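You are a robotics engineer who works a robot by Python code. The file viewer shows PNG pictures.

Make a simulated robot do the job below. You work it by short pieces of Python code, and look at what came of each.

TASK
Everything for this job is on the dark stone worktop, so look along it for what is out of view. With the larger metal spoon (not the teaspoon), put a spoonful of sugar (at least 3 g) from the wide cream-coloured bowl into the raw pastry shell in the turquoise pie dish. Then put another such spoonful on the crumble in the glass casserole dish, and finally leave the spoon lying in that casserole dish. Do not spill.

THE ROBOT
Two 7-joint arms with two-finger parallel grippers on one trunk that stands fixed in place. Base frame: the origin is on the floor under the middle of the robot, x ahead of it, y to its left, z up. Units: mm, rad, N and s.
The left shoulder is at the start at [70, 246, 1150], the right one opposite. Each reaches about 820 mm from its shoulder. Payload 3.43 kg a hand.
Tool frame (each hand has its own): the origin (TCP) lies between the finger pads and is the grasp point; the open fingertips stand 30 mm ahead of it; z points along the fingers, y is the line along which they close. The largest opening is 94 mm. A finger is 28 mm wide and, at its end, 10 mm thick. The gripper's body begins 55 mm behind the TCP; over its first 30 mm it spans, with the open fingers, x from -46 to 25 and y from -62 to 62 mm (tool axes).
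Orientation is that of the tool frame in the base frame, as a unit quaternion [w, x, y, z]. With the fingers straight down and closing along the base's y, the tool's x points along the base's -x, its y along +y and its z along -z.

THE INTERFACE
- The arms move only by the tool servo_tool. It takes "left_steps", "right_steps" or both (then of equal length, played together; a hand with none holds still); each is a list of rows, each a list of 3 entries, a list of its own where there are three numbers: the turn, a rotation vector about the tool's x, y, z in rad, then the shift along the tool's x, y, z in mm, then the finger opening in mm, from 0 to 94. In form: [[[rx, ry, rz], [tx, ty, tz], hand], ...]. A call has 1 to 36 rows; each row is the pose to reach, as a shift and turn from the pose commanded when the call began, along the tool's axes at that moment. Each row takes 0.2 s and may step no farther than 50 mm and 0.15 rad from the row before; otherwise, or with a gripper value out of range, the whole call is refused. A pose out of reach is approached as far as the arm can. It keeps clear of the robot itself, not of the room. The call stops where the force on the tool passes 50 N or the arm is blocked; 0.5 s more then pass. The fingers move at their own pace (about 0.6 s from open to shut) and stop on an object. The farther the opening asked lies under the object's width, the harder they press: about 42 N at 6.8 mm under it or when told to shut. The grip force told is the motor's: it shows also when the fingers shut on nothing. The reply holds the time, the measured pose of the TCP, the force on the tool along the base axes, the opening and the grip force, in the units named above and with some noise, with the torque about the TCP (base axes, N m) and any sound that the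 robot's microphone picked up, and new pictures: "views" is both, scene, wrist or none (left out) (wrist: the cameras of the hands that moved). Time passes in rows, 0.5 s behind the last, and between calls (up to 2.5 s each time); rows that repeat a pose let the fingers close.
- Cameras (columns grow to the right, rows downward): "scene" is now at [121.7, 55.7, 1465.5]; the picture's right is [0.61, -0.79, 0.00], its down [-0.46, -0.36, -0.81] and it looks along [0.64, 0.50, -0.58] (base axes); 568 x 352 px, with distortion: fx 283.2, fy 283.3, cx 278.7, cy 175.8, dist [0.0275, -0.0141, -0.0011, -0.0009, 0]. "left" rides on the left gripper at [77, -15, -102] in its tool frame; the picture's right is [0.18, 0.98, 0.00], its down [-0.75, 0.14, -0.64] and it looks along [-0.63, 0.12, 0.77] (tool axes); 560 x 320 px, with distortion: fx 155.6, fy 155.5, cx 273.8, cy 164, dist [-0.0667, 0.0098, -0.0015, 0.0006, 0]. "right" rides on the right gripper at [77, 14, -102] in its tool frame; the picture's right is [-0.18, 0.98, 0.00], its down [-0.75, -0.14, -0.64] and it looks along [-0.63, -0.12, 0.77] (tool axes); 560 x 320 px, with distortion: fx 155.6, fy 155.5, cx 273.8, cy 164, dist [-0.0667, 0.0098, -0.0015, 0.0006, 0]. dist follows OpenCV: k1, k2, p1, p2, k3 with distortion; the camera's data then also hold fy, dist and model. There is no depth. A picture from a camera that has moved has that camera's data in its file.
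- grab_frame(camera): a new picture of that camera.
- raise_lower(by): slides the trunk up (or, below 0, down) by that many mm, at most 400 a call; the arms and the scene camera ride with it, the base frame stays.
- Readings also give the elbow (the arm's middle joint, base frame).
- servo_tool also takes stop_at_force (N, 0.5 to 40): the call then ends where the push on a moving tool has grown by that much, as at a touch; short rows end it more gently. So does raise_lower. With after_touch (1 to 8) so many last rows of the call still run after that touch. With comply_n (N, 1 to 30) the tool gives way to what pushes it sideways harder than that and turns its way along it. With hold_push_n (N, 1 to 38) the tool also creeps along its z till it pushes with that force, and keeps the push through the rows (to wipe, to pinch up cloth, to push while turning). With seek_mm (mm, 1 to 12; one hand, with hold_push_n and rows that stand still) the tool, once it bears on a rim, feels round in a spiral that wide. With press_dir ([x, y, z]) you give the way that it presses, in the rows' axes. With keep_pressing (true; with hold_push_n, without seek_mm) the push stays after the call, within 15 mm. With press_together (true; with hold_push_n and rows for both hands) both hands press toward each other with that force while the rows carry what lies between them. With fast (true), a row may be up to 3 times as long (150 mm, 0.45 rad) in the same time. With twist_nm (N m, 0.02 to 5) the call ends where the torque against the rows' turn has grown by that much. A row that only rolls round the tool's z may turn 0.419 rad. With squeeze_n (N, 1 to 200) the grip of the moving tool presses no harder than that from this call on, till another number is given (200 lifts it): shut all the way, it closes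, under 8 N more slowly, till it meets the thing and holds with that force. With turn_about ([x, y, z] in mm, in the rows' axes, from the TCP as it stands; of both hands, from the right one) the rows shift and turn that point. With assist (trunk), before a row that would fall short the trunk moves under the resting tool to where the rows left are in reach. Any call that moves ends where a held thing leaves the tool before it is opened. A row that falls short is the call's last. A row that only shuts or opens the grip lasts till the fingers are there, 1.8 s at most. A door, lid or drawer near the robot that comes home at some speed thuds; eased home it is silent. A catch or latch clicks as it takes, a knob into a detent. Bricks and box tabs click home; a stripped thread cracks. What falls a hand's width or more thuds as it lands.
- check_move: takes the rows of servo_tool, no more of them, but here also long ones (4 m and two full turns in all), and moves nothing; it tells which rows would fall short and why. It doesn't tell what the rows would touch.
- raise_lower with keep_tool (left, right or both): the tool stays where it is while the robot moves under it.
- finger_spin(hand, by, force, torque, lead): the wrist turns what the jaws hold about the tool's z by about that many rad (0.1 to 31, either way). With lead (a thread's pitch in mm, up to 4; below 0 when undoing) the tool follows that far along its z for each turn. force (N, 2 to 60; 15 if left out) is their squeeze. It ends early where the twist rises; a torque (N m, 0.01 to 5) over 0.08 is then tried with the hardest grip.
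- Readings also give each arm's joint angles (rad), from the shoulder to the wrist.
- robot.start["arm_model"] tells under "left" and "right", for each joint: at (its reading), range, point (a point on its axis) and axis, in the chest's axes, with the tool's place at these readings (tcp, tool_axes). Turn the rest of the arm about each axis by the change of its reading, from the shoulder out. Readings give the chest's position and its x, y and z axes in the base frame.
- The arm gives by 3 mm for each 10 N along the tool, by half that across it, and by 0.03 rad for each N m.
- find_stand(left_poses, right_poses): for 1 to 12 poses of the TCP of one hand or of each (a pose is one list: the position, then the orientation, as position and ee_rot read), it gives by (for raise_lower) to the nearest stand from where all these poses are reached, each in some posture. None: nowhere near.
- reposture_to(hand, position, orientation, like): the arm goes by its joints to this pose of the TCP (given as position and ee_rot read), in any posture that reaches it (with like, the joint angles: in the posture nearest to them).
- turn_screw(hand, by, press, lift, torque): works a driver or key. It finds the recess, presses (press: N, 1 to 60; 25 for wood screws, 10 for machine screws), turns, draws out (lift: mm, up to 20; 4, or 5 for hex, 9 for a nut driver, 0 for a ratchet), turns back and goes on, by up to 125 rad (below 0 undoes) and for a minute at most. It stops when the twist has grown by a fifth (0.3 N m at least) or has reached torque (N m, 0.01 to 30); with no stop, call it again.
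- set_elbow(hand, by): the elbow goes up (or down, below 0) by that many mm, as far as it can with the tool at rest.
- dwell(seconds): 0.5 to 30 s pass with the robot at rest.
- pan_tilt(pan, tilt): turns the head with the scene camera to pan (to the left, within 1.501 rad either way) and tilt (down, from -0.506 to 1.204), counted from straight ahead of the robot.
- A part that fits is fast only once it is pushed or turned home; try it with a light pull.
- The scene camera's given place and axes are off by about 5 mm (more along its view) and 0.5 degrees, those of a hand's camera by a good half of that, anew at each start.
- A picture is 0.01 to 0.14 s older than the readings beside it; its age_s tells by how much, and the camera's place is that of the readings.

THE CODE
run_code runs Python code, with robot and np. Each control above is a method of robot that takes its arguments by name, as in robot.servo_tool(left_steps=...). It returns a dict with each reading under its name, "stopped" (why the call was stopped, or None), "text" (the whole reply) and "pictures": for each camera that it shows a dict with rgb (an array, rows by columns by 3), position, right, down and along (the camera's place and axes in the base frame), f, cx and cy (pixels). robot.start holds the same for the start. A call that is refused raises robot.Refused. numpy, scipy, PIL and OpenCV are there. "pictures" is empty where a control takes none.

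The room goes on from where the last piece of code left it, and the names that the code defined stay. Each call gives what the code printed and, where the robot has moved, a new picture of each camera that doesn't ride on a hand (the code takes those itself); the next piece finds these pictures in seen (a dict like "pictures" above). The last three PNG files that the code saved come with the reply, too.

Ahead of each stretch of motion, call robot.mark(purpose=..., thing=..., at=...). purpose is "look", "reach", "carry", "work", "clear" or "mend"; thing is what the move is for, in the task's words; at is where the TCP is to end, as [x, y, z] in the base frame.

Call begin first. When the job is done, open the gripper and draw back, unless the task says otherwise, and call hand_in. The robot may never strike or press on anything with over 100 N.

Request:
begin()

```text
The code runs in /workdir/runs/start0.
time_s: 0.0
left_position: [360.7, 463.1, 1197.9]
left_ee_rot: [0.0, 0.0, 1.0, 0.0]
left_wrist_force: [-1.0, 0.0, 0.1]
left_ft_torque: [0.01, 0.0, 0.01]
left_gripper_width: 94.2
left_finger_force: 0.0
left_joint angles: [2.96, -0.194, -0.833, 1.81, 0.757, -1.625, -0.389]
left_elbow: [143.0, 213.9, 1431.0]
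right_position: [421.8, 49.6, 1187.0]
right_ee_rot: [0.001, 0.0, 1.0, 0.001]
right_wrist_force: [-0.1, -0.5, -0.2]
right_ft_torque: [0.01, 0.03, -0.02]
right_gripper_width: 93.8
right_finger_force: 0.1
right_joint angles: [2.505, 0.08, 1.145, 1.431, 1.97, 1.805, -2.609]
right_elbow: [251.5, -243.1, 1375.9]
trunk travel left (down, up): [-730.0, 110.0]
chest position: [-0.0, 0.4, 1150.4]
chest axes: [[1.0, 0.0004, -0.0001], [-0.0004, 1.0, -0.0001], [0.0001, 0.0001, 1.0]]
head pan, tilt: [0.66, 0.625]
at 0 s; pictures: scene
```

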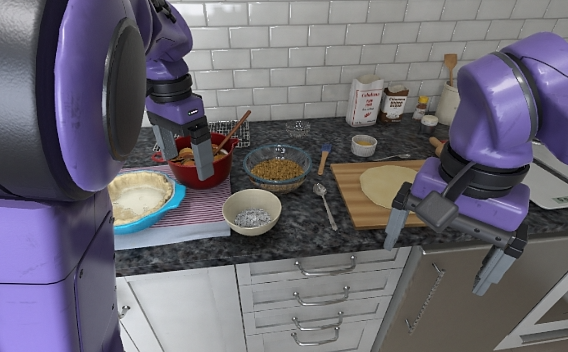

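```python
from PIL import Image
import cv2
print({k:v for k,v in robot.start.items() if k not in('pictures','text')})
P={}
for c in ['scene','left','right']:
    r=robot.grab_frame(camera=c)
    p=r['pictures'][c];P[c]=p
    print(c,{k:v for k,v in p.items() if k!='rgb'})
    im=Image.fromarray(p['rgb']);im.resize((im.width*3,im.height*3),Image.LANCZOS).save(c+'.png')
```

```text
{'stopped': None, 'time_s': 0.0, 'left_position': [360.7, 463.1, 1197.9], 'left_ee_rot': [0.0, 0.0, 1.0, 0.0], 'left_wrist_force': [-1.0, 0.0, 0.1], 'left_ft_torque': [0.01, 0.0, 0.01], 'left_gripper_width': 94.2, 'left_finger_force': 0.0, 'left_joint angles': [2.96, -0.194, -0.833, 1.81, 0.757, -1.625, -0.389], 'left_elbow': [143.0, 213.9, 1431.0], 'right_position': [421.8, 49.6, 1187.0], 'right_ee_rot': [0.001, 0.0, 1.0, 0.001], 'right_wrist_force': [-0.1, -0.5, -0.2], 'right_ft_torque': [0.01, 0.03, -0.02], 'right_gripper_width': 93.8, 'right_finger_force': 0.1, 'right_joint angles': [2.505, 0.08, 1.145, 1.431, 1.97, 1.805, -2.609], 'right_elbow': [251.5, -243.1, 1375.9], 'trunk travel left (down, up)': [-730.0, 110.0], 'chest position': [-0.0, 0.4, 1150.4], 'chest axes': [[1.0, 0.0004, -0.0001], [-0.0004, 1.0, -0.0001], [0.0001, 0.0001, 1.0]], 'head pan, tilt': [0.66, 0.625], 'arm_model': {'left': {'at': [2.96008, -0.1946, -0.83235, 1.80903, 0.7566, -1.62525, -0.38903], 'range': [[-1.15192, 2.96706], [-0.40143, 2.56563], [-2.56563, 2.56563], [0.03491, 2.51327], [-2.86234, 2.86234], [-2.86234, 2.86234], [-3.00197, 3.00197]], 'point': [[69.9, 176.9, 0.1], [69.9, 246.1, 0.1], [85.2, 229.3, 83.9], [141.5, 211.6, 280.1], [218.5, 291.5, 285.7], [361.0, 462.2, 238.1], [361.0, 462.3, 183.1]], 'axis': [[0.0, -1.0, -0.0001], [-0.9836, 0.0, 0.1804], [-0.177, 0.1935, -0.965], [-0.7039, 0.6604, 0.2615],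 [-0.6266, -0.7508, 0.209], [0.3286, -0.8013, 0.5], [-0.0002, -0.0003, 1.0]], 'slides': [False, False, False, False, False, False, False], 'tcp': [361.1, 462.3, 48.1], 'tool_axes': [[-1.0, -0.0003, -0.0002], [-0.0003, 1.0, 0.0003], [0.0002, 0.0003, -1.0]]}, 'right': {'at': [2.50402, 0.07976, 1.14441, 1.43065, 1.97013, 1.80519, -2.60892], 'range': [[-1.15192, 2.96706], [-0.40143, 2.56563], [-2.56563, 2.56563], [0.03491, 2.51327], [-2.86234, 2.86234], [-2.86234, 2.86234], [-3.00197, 3.00197]], 'point': [[69.9, -177.2, 0.1], [69.9, -246.4, 0.0], [121.4, -253.4, 69.6], [252.8, -242.6, 226.4], [317.3, -153.7, 242.8], [420.7, 48.2, 226.0], [420.8, 48.3, 171.0]], 'axis': [[0.0, -1.0, -0.0001], [0.8037, 0.0001, -0.5951], [0.5932, -0.0797, 0.8011], [-0.7121, 0.4122, 0.5683], [0.4547, 0.8876, -0.074], [-0.4391, 0.7468, -0.4995], [0.0013, 0.0016, -1.0]], 'slides': [False, False, False, False, False, False, False], 'tcp': [421.0, 48.5, 36.0], 'tool_axes': [[-1.0, 0.0, -0.0013], [0.0, 1.0, 0.0016], [0.0013, 0.0016, -1.0]]}}}
scene {'position': array([ 121.7,   55.7, 1465.5]), 'right': array([ 0.6133, -0.7898,  0.    ]), 'down': array([-0.462 , -0.3588, -0.8111]), 'along': array([ 0.6406,  0.4974, -0.585 ]), 'f': 283.2, 'cx': 278.7, 'cy': 175.8, 'fy': 283.3, 'dist': array([ 0.0275, -0.0141, -0.0011, -0.0009,  0.    ]), 'model': 'radial', 'age_s': 0.024}
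left {'position': array([ 284.3,  447.1, 1301.1]), 'right': array([-1.847e-01,  9.828e-01,  5.000e-04]), 'down': array([0.7541, 0.1414, 0.6414]), 'along': array([ 0.6302,  0.1189, -0.7672]), 'f': 155.6, 'cx': 273.8, 'cy': 164.0, 'fy': 155.5, 'dist': array([-0.0667,  0.0098, -0.0015,  0.0006,  0.    ]), 'model': 'radial', 'age_s': 0.02}
right {'position': array([ 343.3,   64. , 1287.4]), 'right': array([1.836e-01, 9.830e-01, 7.000e-04]), 'down': array([ 0.7531, -0.1412,  0.6426]), 'along': array([ 0.6318, -0.1174, -0.7662]), 'f': 155.6, 'cx': 273.8, 'cy': 164.0, 'fy': 155.5, 'dist': array([-0.0667,  0.0098, -0.0015,  0.0006,  0.    ]), 'model': 'radial', 'age_s': 0.02}
at 0 s; pictures: scene.png, left.png, right.png
```

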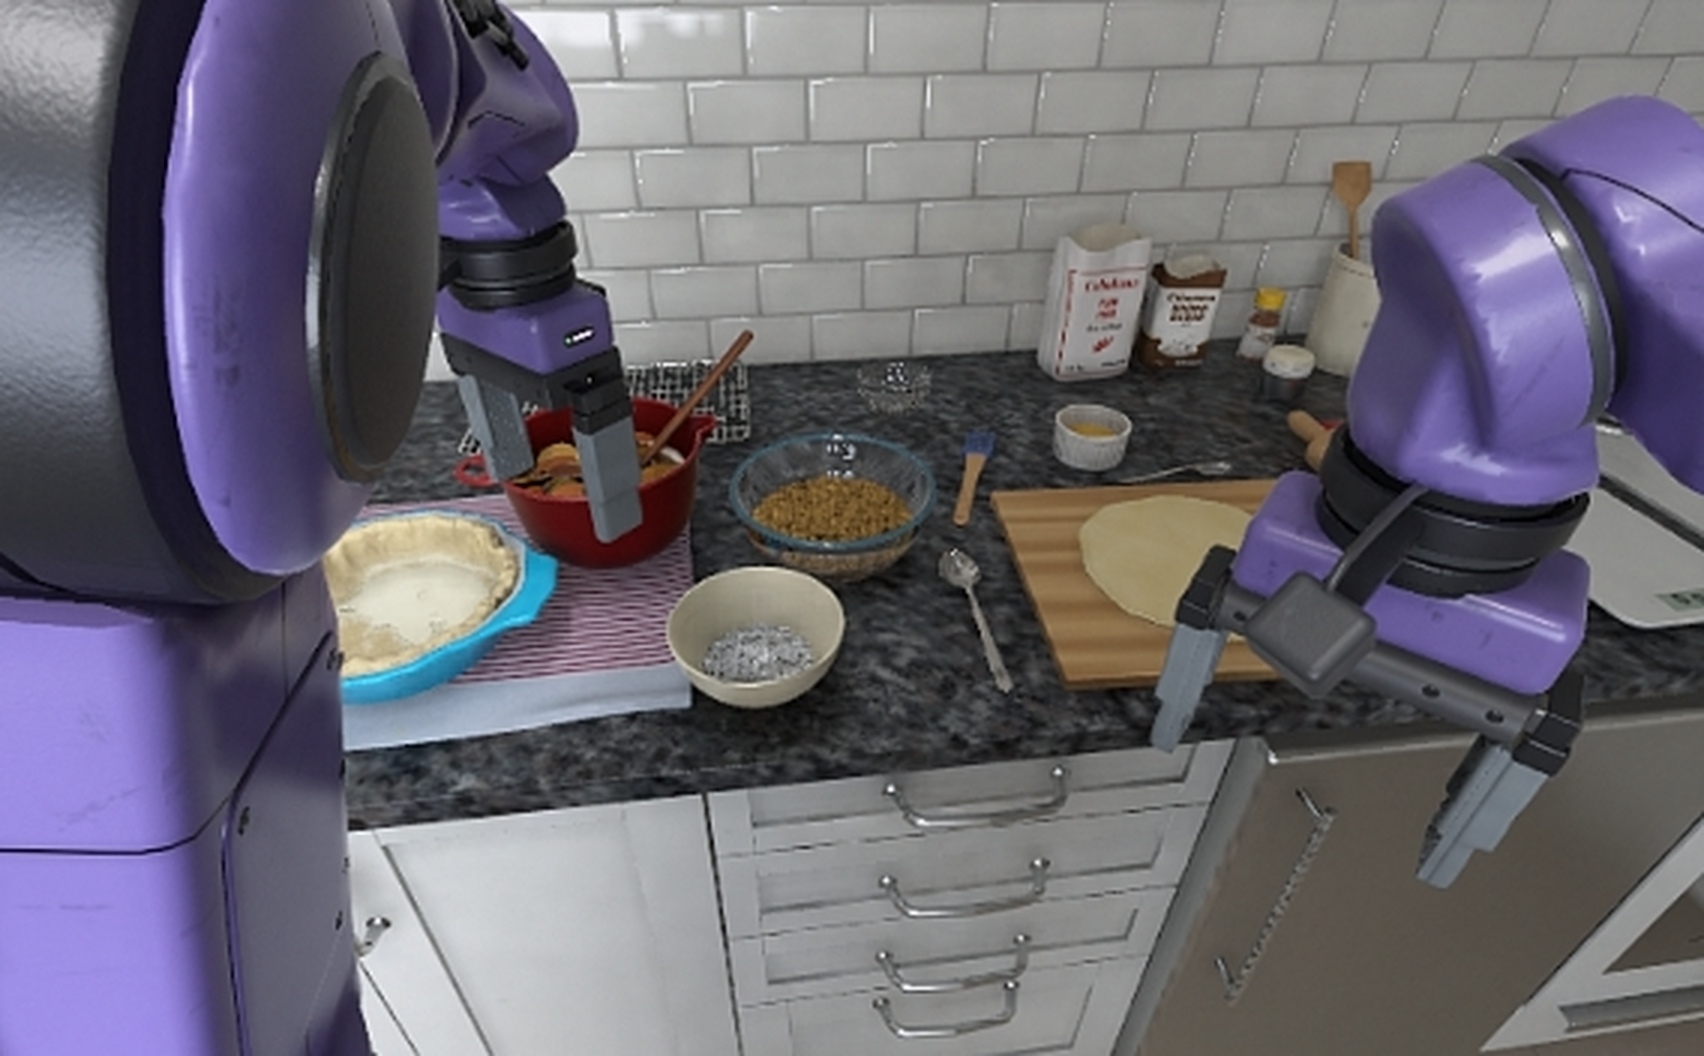

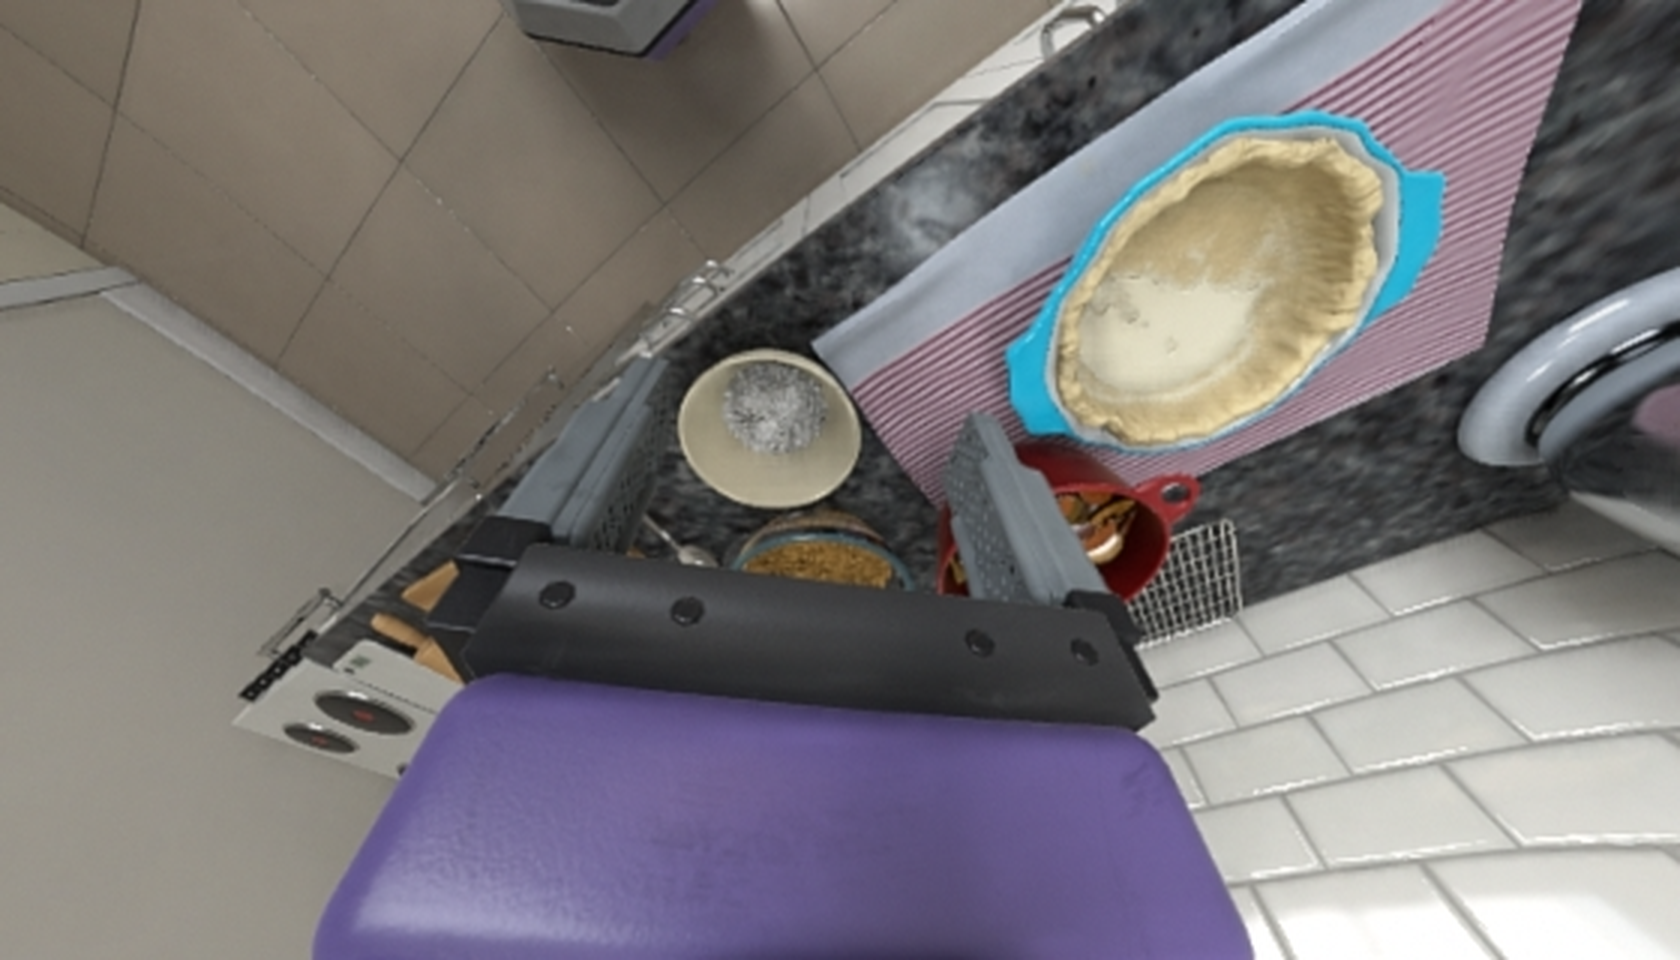

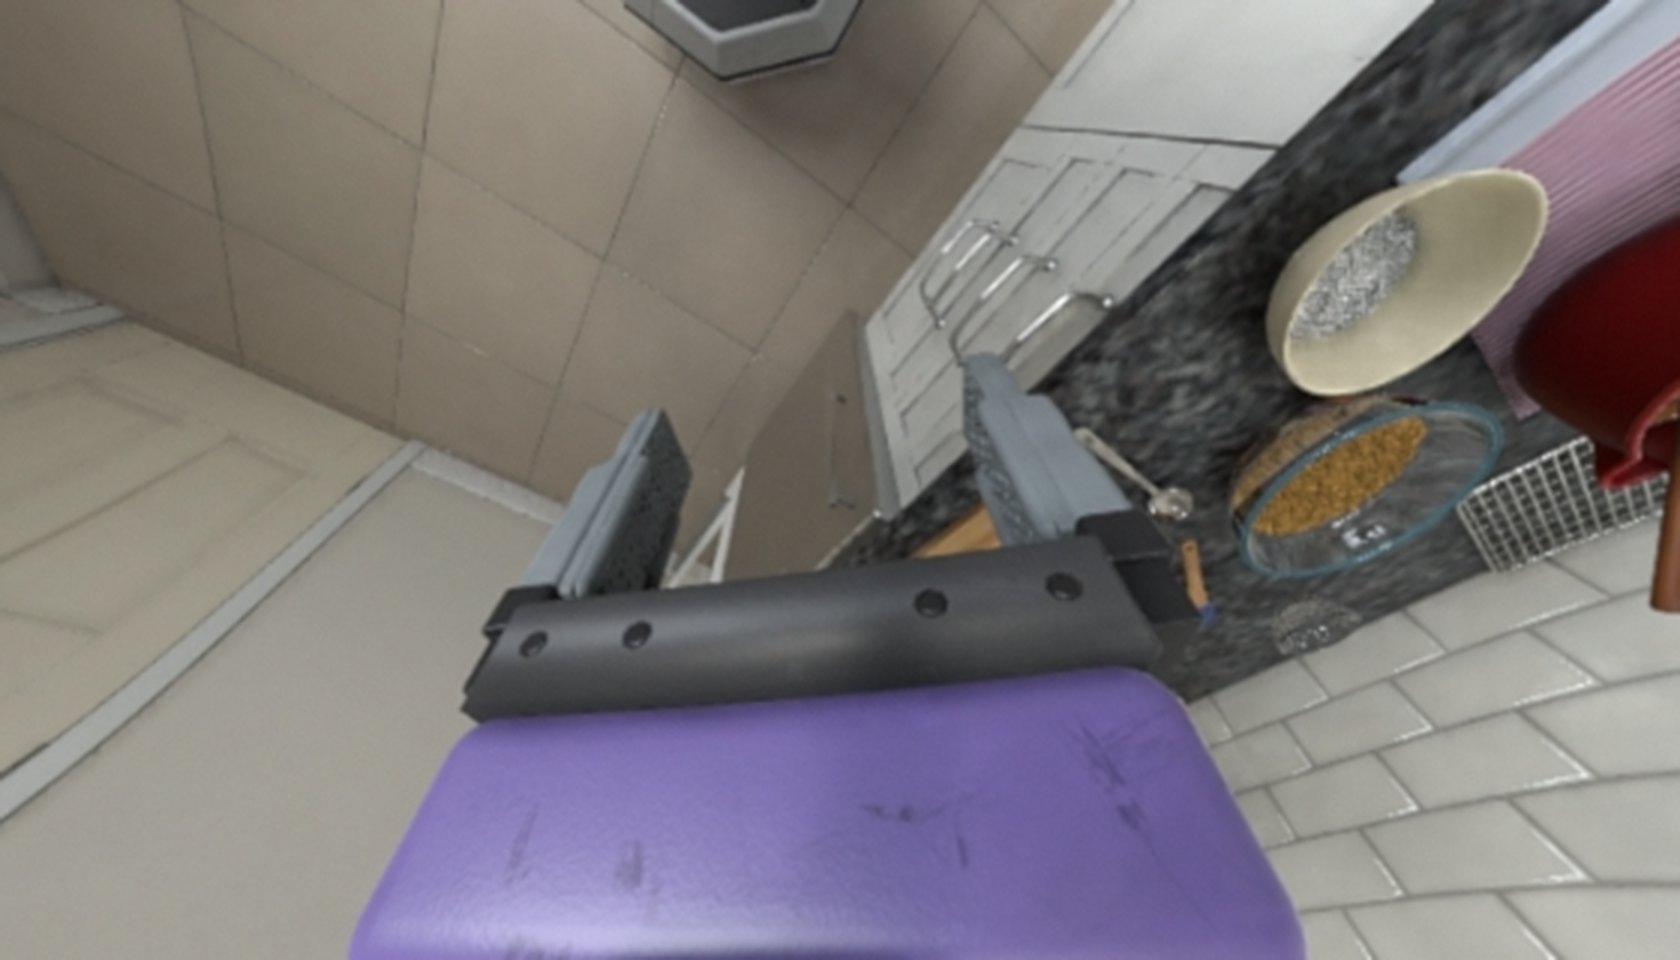

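```python
from scipy.spatial.transform import Rotation as Rot
from scipy.optimize import least_squares
from PIL import ImageDraw
np.set_printoptions(precision=3,suppress=True,linewidth=150)
def KK(p): return np.array([[p['f'],0,p['cx']],[0,p.get('fy',p['f']),p['cy']],[0,0,1.]])
def RR(p): return np.array([p['right'],p['down'],p['along']],float)
def ray(p,uv):
    n=cv2.undistortPointsIter(np.array([[uv]],float),KK(p),np.array(p['dist'],float),None,None,(3,100,1e-9))[0,0]
    d=RR(p).T@np.array([n[0],n[1],1]);return d/np.linalg.norm(d)
def proj(p,X):
    X=np.atleast_2d(np.array(X,float));c=(X-p['position'])@RR(p).T
    uv,_=cv2.projectPoints(c,np.zeros(3),np.zeros(3),KK(p),np.array(p['dist'],float));return uv[:,0]
def onz(p,uv,z):
    d=ray(p,uv);return p['position']+d*(z-p['position'][2])/d[2]
def tri(obs):
    A=np.zeros((3,3));b=np.zeros(3)
    for p,uv in obs:
        d=ray(p,uv);M=np.eye(3)-np.outer(d,d);A+=M;b+=M@p['position']
    X=np.linalg.solve(A,b);return X,[ (proj(p,X)[0]-uv).round(1) for p,uv in obs]
def crop(p,box,s,name,pts=None,lines=None,grid=10,rgb=None,gamma=1.0):
    x0,y0,x1,y1=box
    a=(p['rgb'] if rgb is None else rgb)
    if gamma!=1: a=(255*(a/255.)**gamma)
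    im=Image.fromarray(np.clip(a,0,255).astype(np.uint8)).crop(box).resize(((x1-x0)*s,(y1-y0)*s),Image.BICUBIC)
    d=ImageDraw.Draw(im)
    T=lambda u,v:((u-x0+.5)*s,(v-y0+.5)*s)
    if grid:
        for u in range(-(-x0//grid)*grid,x1,grid):
            d.line([T(u,y0-.5),(T(u,y0)[0],8)],fill='yellow');d.text((T(u,y0)[0]+2,8),str(u),fill='yellow')
            for v in range(-(-y0//grid)*grid,y1,grid):
                x,y=T(u,v);d.ellipse([x-1,y-1,x+1,y+1],fill='yellow')
        for v in range(-(-y0//grid)*grid,y1,grid):
            d.text((2,T(x0,v)[1]-5),str(v),fill='yellow')
    if pts is not None:
        for u,v in pts:
            x,y=T(u,v);d.ellipse([x-2,y-2,x+2,y+2],fill='red')
    if lines is not None:
        for L in lines: d.line([T(u,v) for u,v in L],fill='lime')
    if name: im.save(name)
    return im
def avg(cam,n=8):
    ps=[robot.grab_frame(camera=cam)['pictures'][cam] for i in range(n)]
    p=dict(ps[-1]);p['rgb']=np.mean([q['rgb'].astype(float) for q in ps],0).round().astype(np.uint8)
    for k in['position','right','down','along']:p[k]=np.mean([q[k] for q in ps],0)
    return p
P0={c:avg(c) for c in P}
crop(P0['scene'],(210,130,350,245),10,'a.png')
crop(P0['left'],(200,100,320,205),10,'b.png')
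crop(P0['right'],(345,45,525,215),7,'c.png')
```

```text
at 0 s; pictures: a.png, b.png, c.png
```

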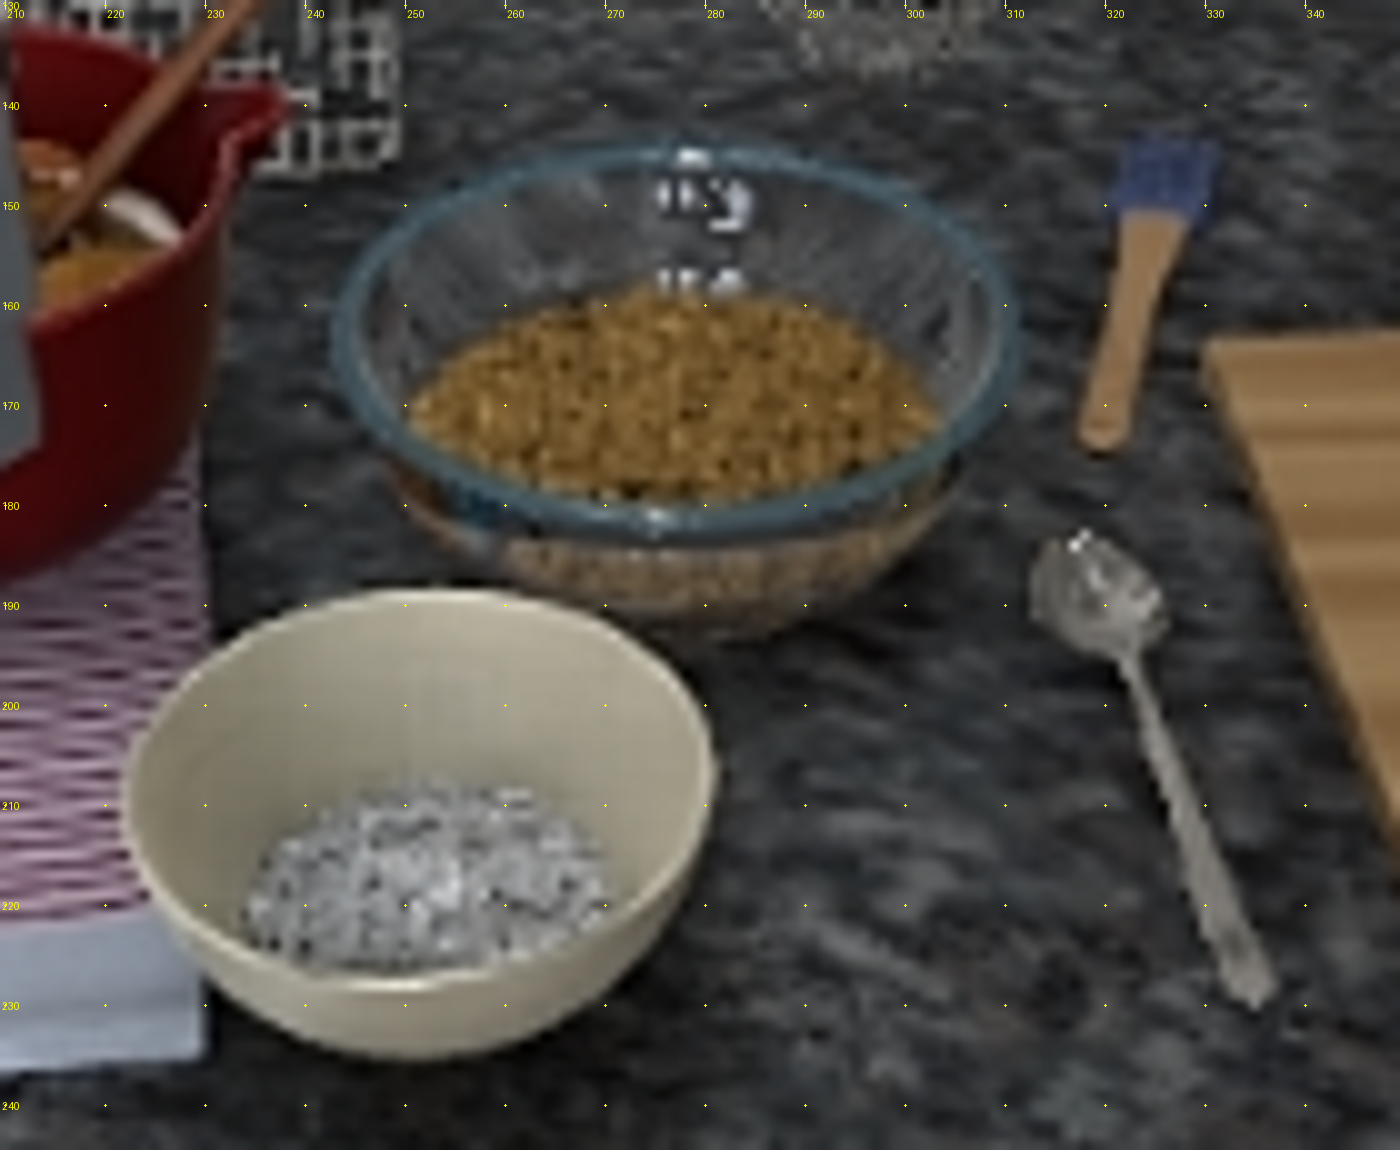

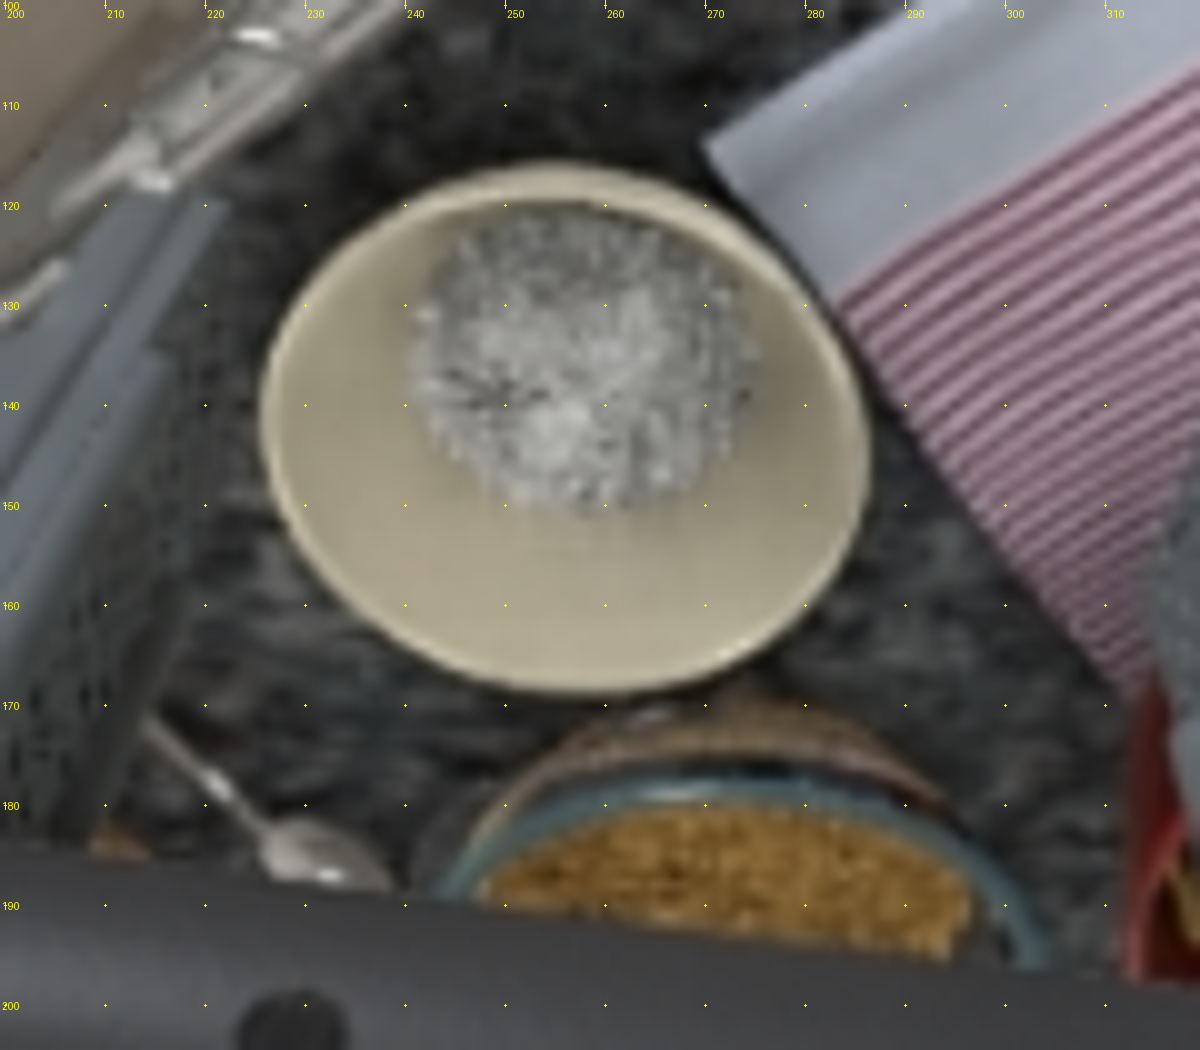

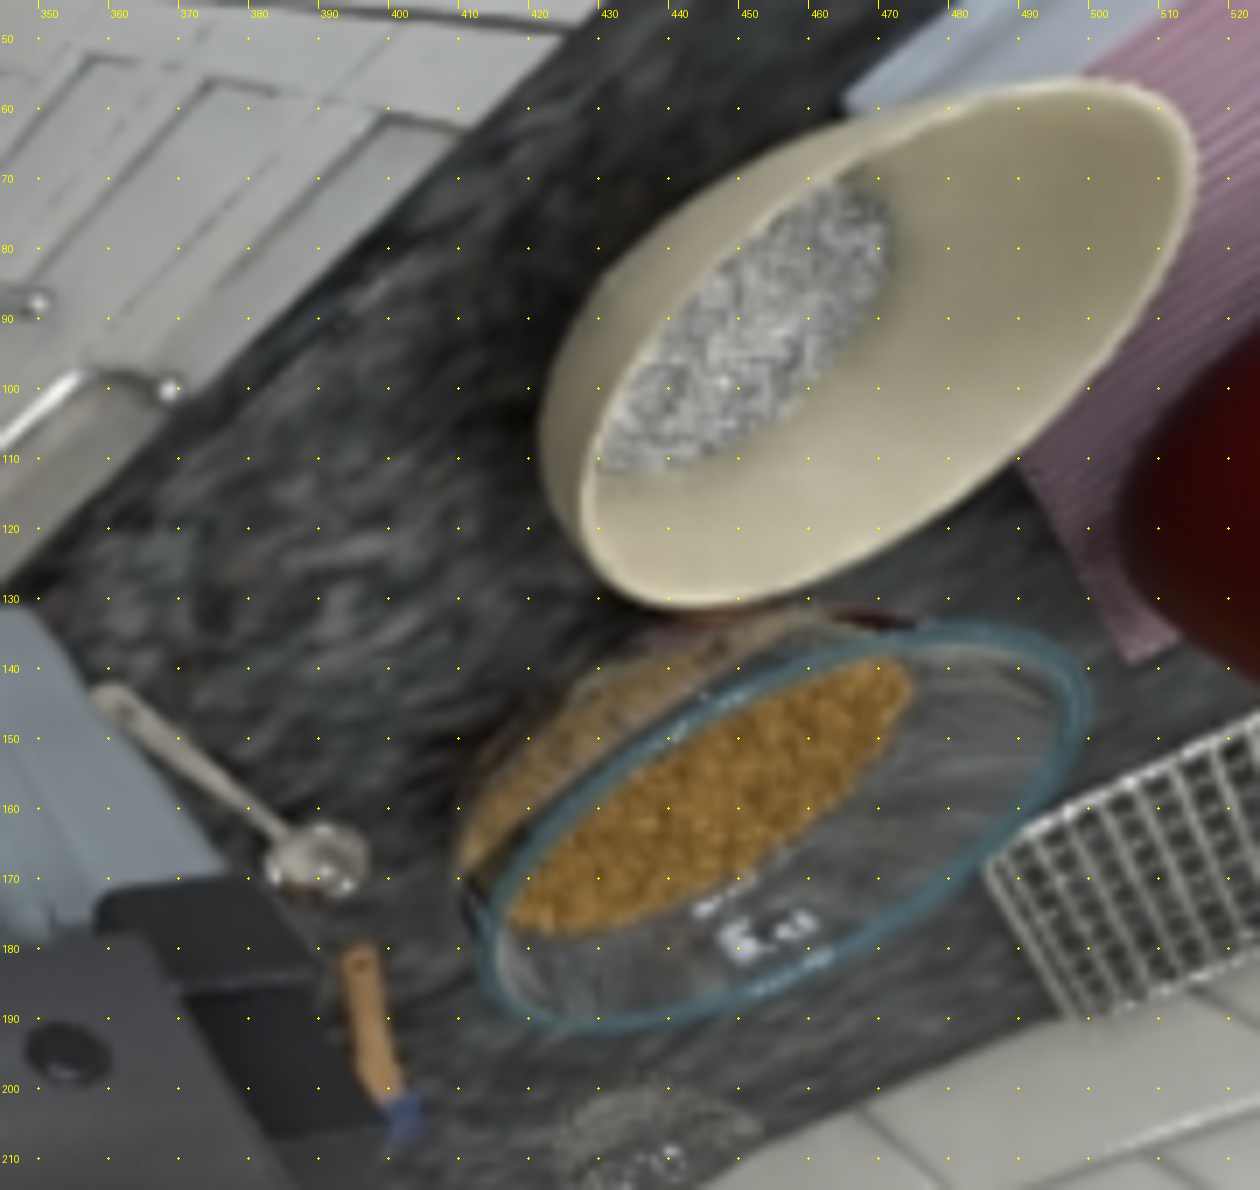

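```python
S,L,R=P0['scene'],P0['left'],P0['right']
print('towel corner',tri([(S,(230,235)),(L,(270,114)),(R,(465,59))]))
print('towel far corner',tri([(L,(283,130.5)),(S,(230,220.5))]))
print('handle end',tri([(S,(335,230)),(R,(358.5,142.8))]))
print('neck',tri([(S,(322,194.5)),(L,(226,182.5)),(R,(385.3,163.5))]))
print('tip',tri([(S,(316.5,182.5)),(R,(395,171.5))]))
print('brush',tri([(S,(319.5,174.5)),(R,(395.5,179.3))]))
def fitc(obs,x0):
    def f(x):
        e=[]
        for p,pts in obs:
            for uv in pts:
                X=onz(p,uv,x[2]);d=X[:2]-x[:2];Y=np.r_[x[:2]+d/np.linalg.norm(d)*x[3],x[2]]
                e.append(np.linalg.norm(d)-x[3])
        return e
    r=least_squares(f,x0);return r.x,r.fun.round(1)
print('bowl',fitc([(S,[(221.7,209),(253,188.4),(281,206.5),(250,228.5),(230,195.2),(270,192.3),(230,223.5),(270,222.8)]),(L,[(225.5,141),(286.5,145),(258,168.8),(256,119),(240,164.5),(280,160)]),(R,[(427.5,117),(444,131.3),(515.3,69),(499,56),(480,116.8),(450,79),(500,100)])],[500,400,950,80]))
print('sugar',fitc([(S,[(233.8,220),(253,208),(270.5,217),(240,211.3),(263,209.5)]),(L,[(240.5,135),(275,136),(258,151),(256,120.6),(246,146.5),(270,146)]),(R,[(471.5,80),(436,112),(450,107.5),(463,95),(467,71)])],[500,400,950,80]))
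print('cass',fitc([(S,[(243,163),(311.5,162),(278,143.5),(276,183),(260,146.5),(300,148.5)]),(L,[(272,177),(243,188),(304,195),(290,181)]),(R,[(413,182),(500,145),(484,133.5),(430,192),(460,183.5),(450,142)])],[500,400,950,80]))
print('crumble',fitc([(S,[(250.5,170.5),(303,171),(277,158),(260,162),(293,161)]),(R,[(475,143),(417,175),(425,178),(450,168.5),(465,156.5)])],[500,400,950,80]))
crop(P0['scene'],(100,140,240,255),10,'a.png')
crop(P0['left'],(325,25,495,175),8,'b.png')
crop(P0['scene'],(340,120,450,180),12,'c.png')
```

```text
towel corner (array([441.525, 465.862, 911.418]), [array([-0.8,  0.6]), array([-0.4,  0.3]), array([-0.1,  0.8])])
towel far corner (array([486.645, 511.675, 901.473]), [array([-0.1,  0.3]), array([-0.2,  0.2])])
handle end (array([604.458, 250.051, 934.159]), [array([0.1, 0.5]), array([0.3, 0.3])])
neck (array([710.979, 354.289, 924.234]), [array([-1.1,  1.3]), array([-0.2,  0.3]), array([-0.1,  1.2])])
tip (array([745.09 , 392.31 , 932.099]), [array([-0.3,  1. ]), array([0.4, 0.9])])
brush (array([786.446, 407.049, 931.905]), [array([-0.4,  1.2]), array([0.4, 1.1])])
bowl (array([504.429, 442.969, 976.972,  74.837]), array([-1.4,  2.8,  2.3, -1.2,  2. ,  2.1, -2. , -0.3, -0.1,  1.6, -2. , -1.1, -0.6, -0.7,  0.3, -3.1, -0.3,  1.8, -2.7,  2.1,  0.4]))
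sugar (array([503.727, 442.925, 929.086,  47.71 ]), array([ 0.2,  2.9,  3.9,  3.4,  4.8, -1.9,  0.5, -1. , -0.2, -1.3, -2.8,  0.7, -3.1, -2.4, -4.4,  0.8]))
cass (array([710.24 , 521.046, 977.865, 110.733]), array([-5.2, -0.6,  7.9, -1.5,  2.6,  4.7,  1.9, -0.1, -1.6, -0.5, -3.8, -1.4,  1.9, -5. , -4.7,  5.4]))
crumble (array([716.599, 529.078, 927.3  ,  87.602]), array([-1.2,  3.3,  6.6,  0.6,  7.5,  5.5, -7.7, -1.6, -7.6, -5.3]))
at 0 s; pictures: a.png, b.png, c.png
```

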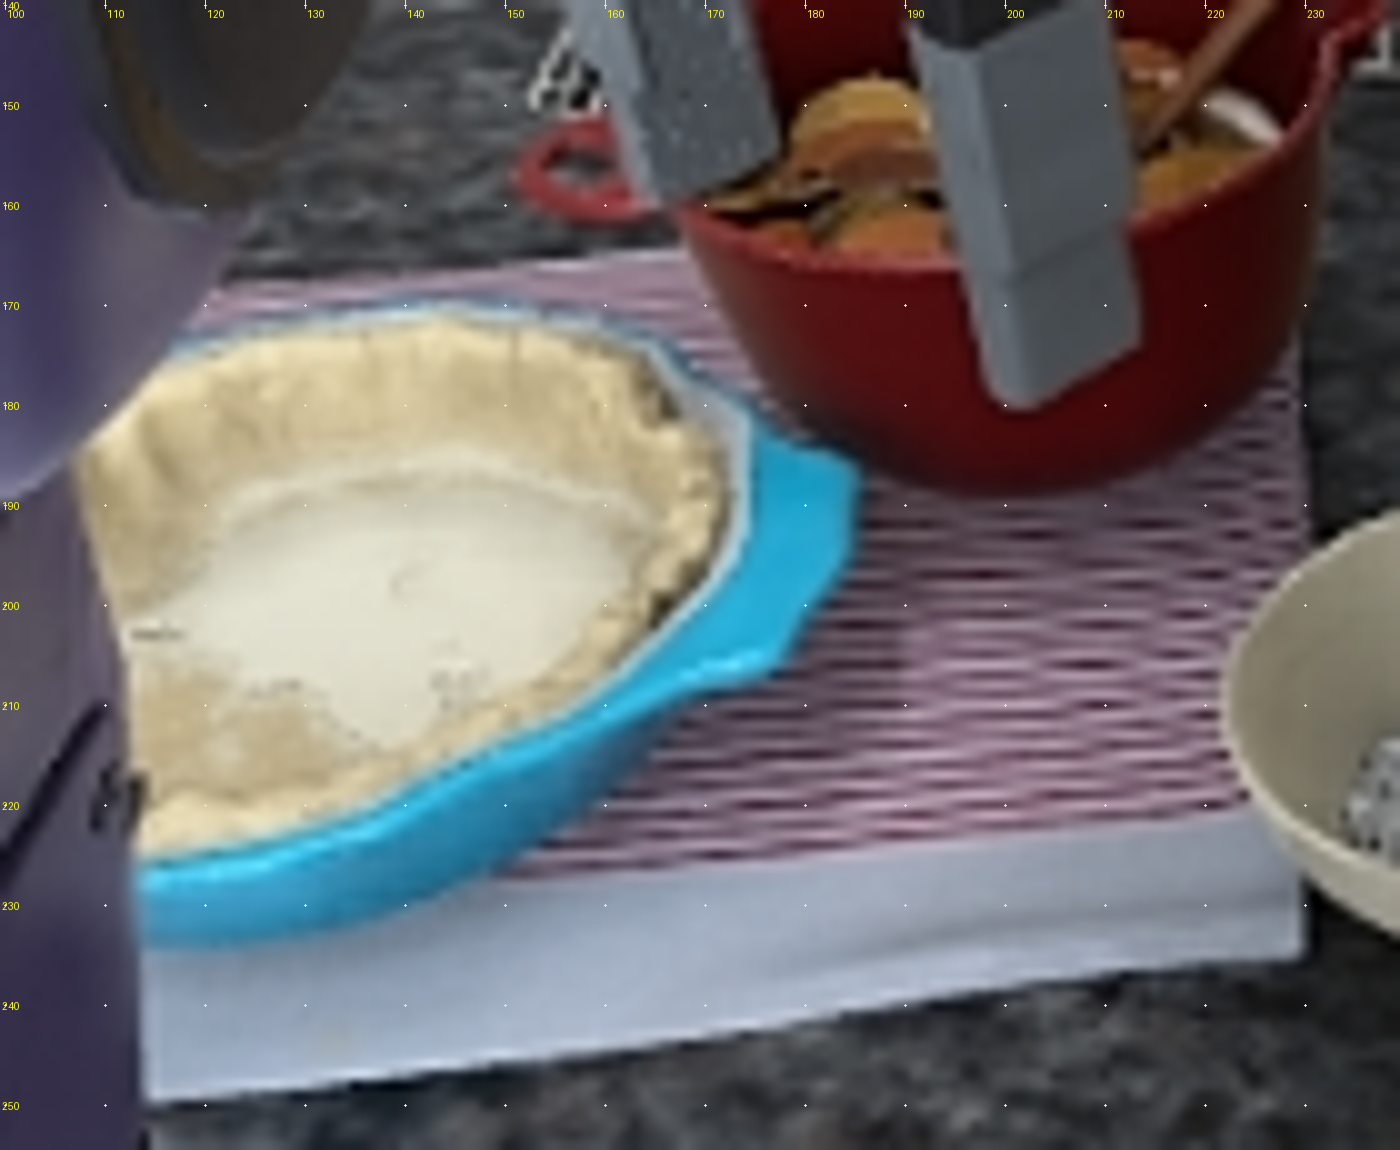

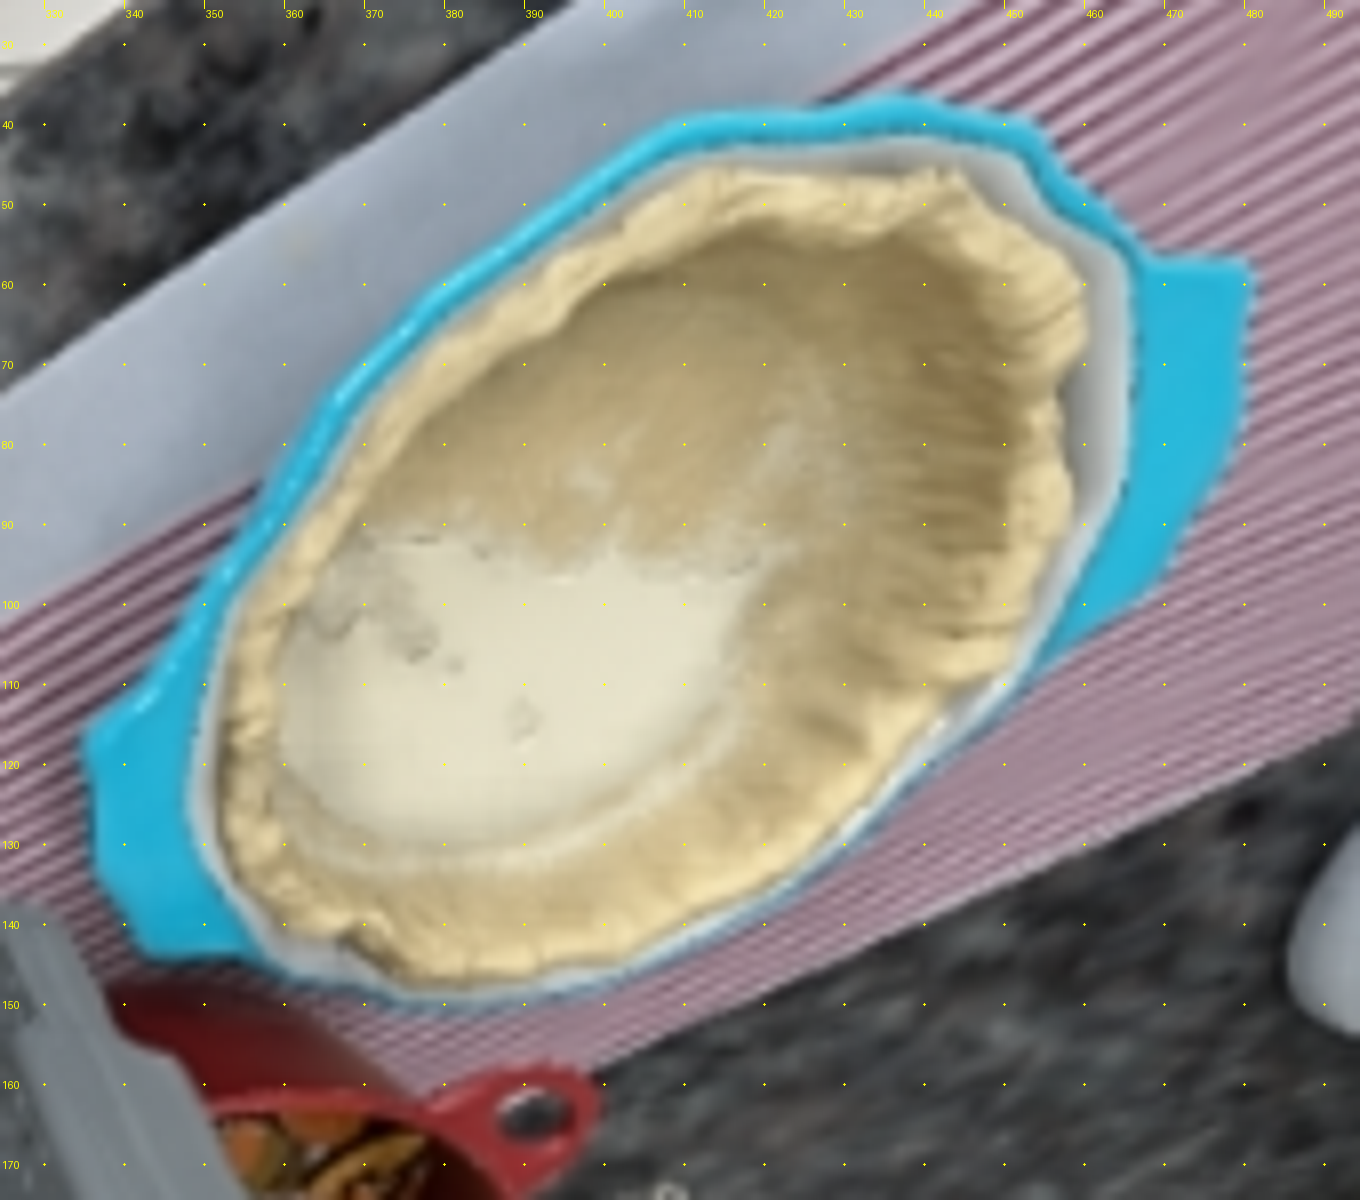

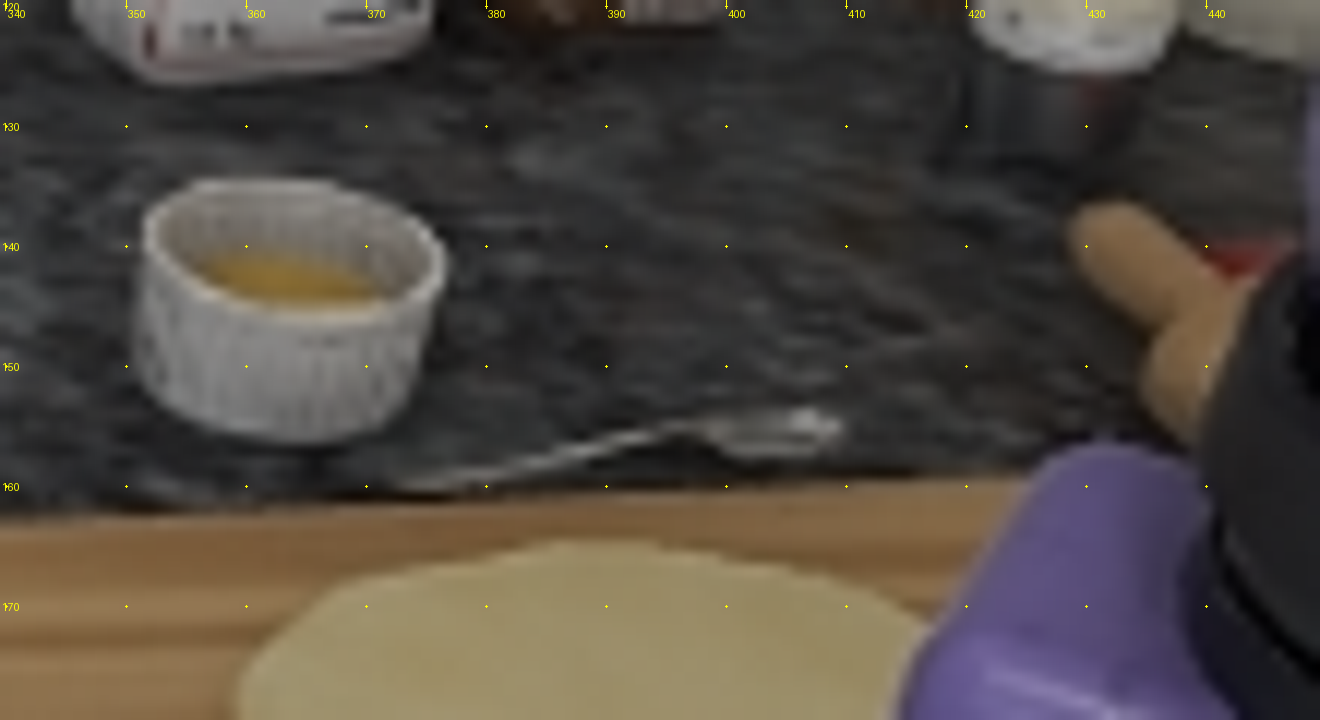

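```python
print('pie mark',tri([(S,(140,197.5)),(L,(389.7,114.3))]))
print('pie handle',tri([(S,(185,186)),(L,(342.5,144))]),tri([(S,(177,206.5)),(L,(334.8,116.5))]))
print('pie rim',fitc([(S,[(144,170.5),(164,174),(174.5,183),(172,197),(160,208),(137,220.5),(120,224.5),(120,173.5)]),(L,[(348,125),(358,144),(380,149.5),(420,137),(450,112),(465,85),(465,57),(440,42),(410,44),(380,63),(353,100)])],[330,720,950,110]))
print('red ring',tri([(S,(158,156.5)),(L,(391,163.8))]))
print('wood top',tri([(S,(249.5,111)),(R,(556,203))]))
print('tea',np.linalg.norm(onz(S,(372,160),908)-onz(S,(410,155),915)))
r=robot.grab_frame(camera='left');print(r['text']);print(r.keys())
def Rt(yaw,tilt,roll=0):
    # heading yaw (deg), fingers lean forward by tilt (deg)
    return Rot.from_euler('z',yaw,degrees=True)*Rot.from_euler('y',-tilt,degrees=True)*Rot.from_quat([0,1,0,0])
def wq(Rr): q=Rr.as_quat();return [float(q[3]),float(q[0]),float(q[1]),float(q[2])]
def qw(q): return Rot.from_quat([q[1],q[2],q[3],q[0]])
print(Rt(45,20).as_matrix())
AM=robot.start['arm_model']['left']
def fk(q,chest=np.array([0,0,1150.])):
    Rm=np.eye(3);t=np.zeros(3);pts=[]
    for i in range(7):
        a=np.array(AM['axis'][i]);a=a/np.linalg.norm(a);p=np.array(AM['point'][i])
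        pts.append(Rm@p+t+chest)
        Ri=Rot.from_rotvec(a*(q[i]-AM['at'][i])).as_matrix()
        t=t+Rm@(p-Ri@p);Rm=Rm@Ri
    return Rm@np.array(AM['tcp'])+t+chest,Rot.from_matrix(Rm@np.array(AM['tool_axes']).T),np.array(pts)
print(fk(AM['at']))
```

```text
pie mark (array([374.338, 761.338, 931.515]), [array([-0.4,  0.1]), array([-0.4,  0.3])])
pie handle (array([461.596, 658.338, 968.406]), [array([-0.4,  0.3]), array([-0.3,  0.4])]) (array([398.728, 610.546, 961.967]), [array([-0.3,  0.2]), array([-0.2,  0.3])])
pie rim (array([341.501, 748.467, 969.686, 119.844]), array([-3.7, -0.7,  4.6,  4.8, -0.4, -1.4, -4.2, -1.2,  2.1,  1.6, -4.2, -3.7,  3.7,  4.5,  2.5, -2.5,  0.1, -1.3, -0.8]))
red ring (array([ 460.447,  764.466, 1026.482]), [array([-0.7,  0.4]), array([-0.6,  0.7])])
wood top (array([ 735.914,  651.391, 1103.207]), [array([-0.3,  0.6]), array([0.4, 1. ])])
tea 145.75895818228733
taken
dict_keys(['stopped', 'text', 'taken', 'pictures'])
[[-0.664 -0.707  0.242]
 [-0.664  0.707  0.242]
 [-0.342 -0.    -0.94 ]]
(array([ 361.1,  462.3, 1198.1]), Rotation.from_matrix(array([[-1., -0.,  0.],
                            [-0.,  1.,  0.],
                            [-0.,  0., -1.]])), array([[  69.9,  176.9, 1150.1],
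       [  69.9,  246.1, 1150.1],
       [  85.2,  229.3, 1233.9],
       [ 141.5,  211.6, 1430.1],
       [ 218.5,  291.5, 1435.7],
       [ 361. ,  462.2, 1388.1],
       [ 361. ,  462.3, 1333.1]]))
at 0 s; pictures: none, as the robot has not moved
```

```python
from scipy.spatial.transform import Slerp
cmd={'p':np.array([361.0,462.7,1198.0]),'R':qw([0,0,1,0]),'w':94.}
def rows_for(poses,c=None):
    c=c or cmd
    return [[[float(v) for v in (c['R'].inv()*Rr).as_rotvec()],[float(v) for v in c['R'].inv().apply(np.array(p,float)-c['p'])],float(w)] for p,Rr,w in poses]
LOG=[]
def brief(r):
    print('stopped',r['stopped'],'| t',r['time_s'])
    for k in ['left_position','left_ee_rot','left_wrist_force','left_ft_torque','left_gripper_width','left_finger_force','left_joint angles','left_elbow','chest position']:
        print(' ',k,r.get(k))
    for k in r:
        if k not in robot.start: print('  +',k,r[k])
def go(poses,**kw):
    r=robot.servo_tool(left_steps=rows_for(poses),**kw)
    if r['stopped'] is None:
        cmd.update(p=np.array(poses[-1][0],float),R=poses[-1][1],w=poses[-1][2])
    else:
        cmd.update(p=np.array(r['left_position'],float),R=qw(r['left_ee_rot']))
    LOG.append(r);brief(r)
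    print('  err',np.array(r['left_position'])-cmd['p'],(qw(r['left_ee_rot'])*cmd['R'].inv()).as_rotvec())
    return r
def ease(n):
    t=np.arange(1,n+1)/n;return t*t*(3-2*t)
def line(p1,R1,w1,n,c=None):
    c=c or cmd;sl=Slerp([0,1],Rot.concatenate([c['R'],R1]))
    return [(c['p']+(np.array(p1)-c['p'])*s,sl(min(s,1)),c['w']+(w1-c['w'])*s) for s in ease(n)]
def chk(poses):
    r=robot.check_move(left_steps=rows_for(poses));print(r['text']);return r
G=20
tipT=Rt(0,G).inv().apply([165,0,-25])
def ps(tip,yaw,pitch,w=0):
    Rr=Rt(yaw,G-pitch);return (np.array(tip)-Rr.apply(tipT),Rr,w)
base=[([600,270,1080],Rt(45,20),40),([635,280,950],Rt(45,20),40),([600,300,1080],Rt(45,20),0)]
for yaw in [45,10,-20]:
    print('yaw',yaw)
    chk(base+[ps([490,443,925],yaw,60),ps([550,443,960],yaw,20),ps([540,443,1010],yaw,0),ps([360,750,1000],yaw,0),ps([360,750,950],yaw,65)])
    chk(base+[ps([540,443,1010],yaw,0),ps([730,530,1000],yaw,0),ps([730,530,960],yaw,65),ps([770,530,950],yaw,15)])
```

```text
yaw 45
left hand would fall short: row 1, 8 (row 1: the arm would meet the robot's body; short by 23.0 mm and 0.052 rad; no clear posture reaches the last pose from here; with assist the robot looks for a place from which the rows are in reach)
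left hand would fall short: row 1, 6, 7 (row 1: the arm would meet the robot's body; short by 23.0 mm and 0.052 rad; another posture of the arm reaches the last pose; with assist the robot looks for a place from which the rows are in reach)
yaw 10
left hand would fall short: row 1, 8 (row 1: the arm would meet the robot's body; short by 23.0 mm and 0.052 rad; no clear posture reaches the last pose from here; it does with the tool turned by [0.367, 0.07, -0.367] rad about the base axes; with assist the robot looks for a place from which the rows are in reach)
left hand would fall short: row 1, 6, 7 (row 1: the arm would meet the robot's body; short by 23.0 mm and 0.052 rad; another posture of the arm reaches the last pose; with assist the robot looks for a place from which the rows are in reach)
yaw -20
left hand would fall short: row 1 (row 1: the arm would meet the robot's body; short by 23.0 mm and 0.052 rad; another posture of the arm reaches the last pose; with assist the robot looks for a place from which the rows are in reach)
left hand would fall short: row 1, 6, 7 (row 1: the arm would meet the robot's body; short by 23.0 mm and 0.052 rad; no clear posture reaches the last pose from here; it does with the tool turned by [0.489, -0.175, 0.052] rad about the base axes; with assist the robot looks for a place from which the rows are in reach)
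at 0 s; pictures: scene
```

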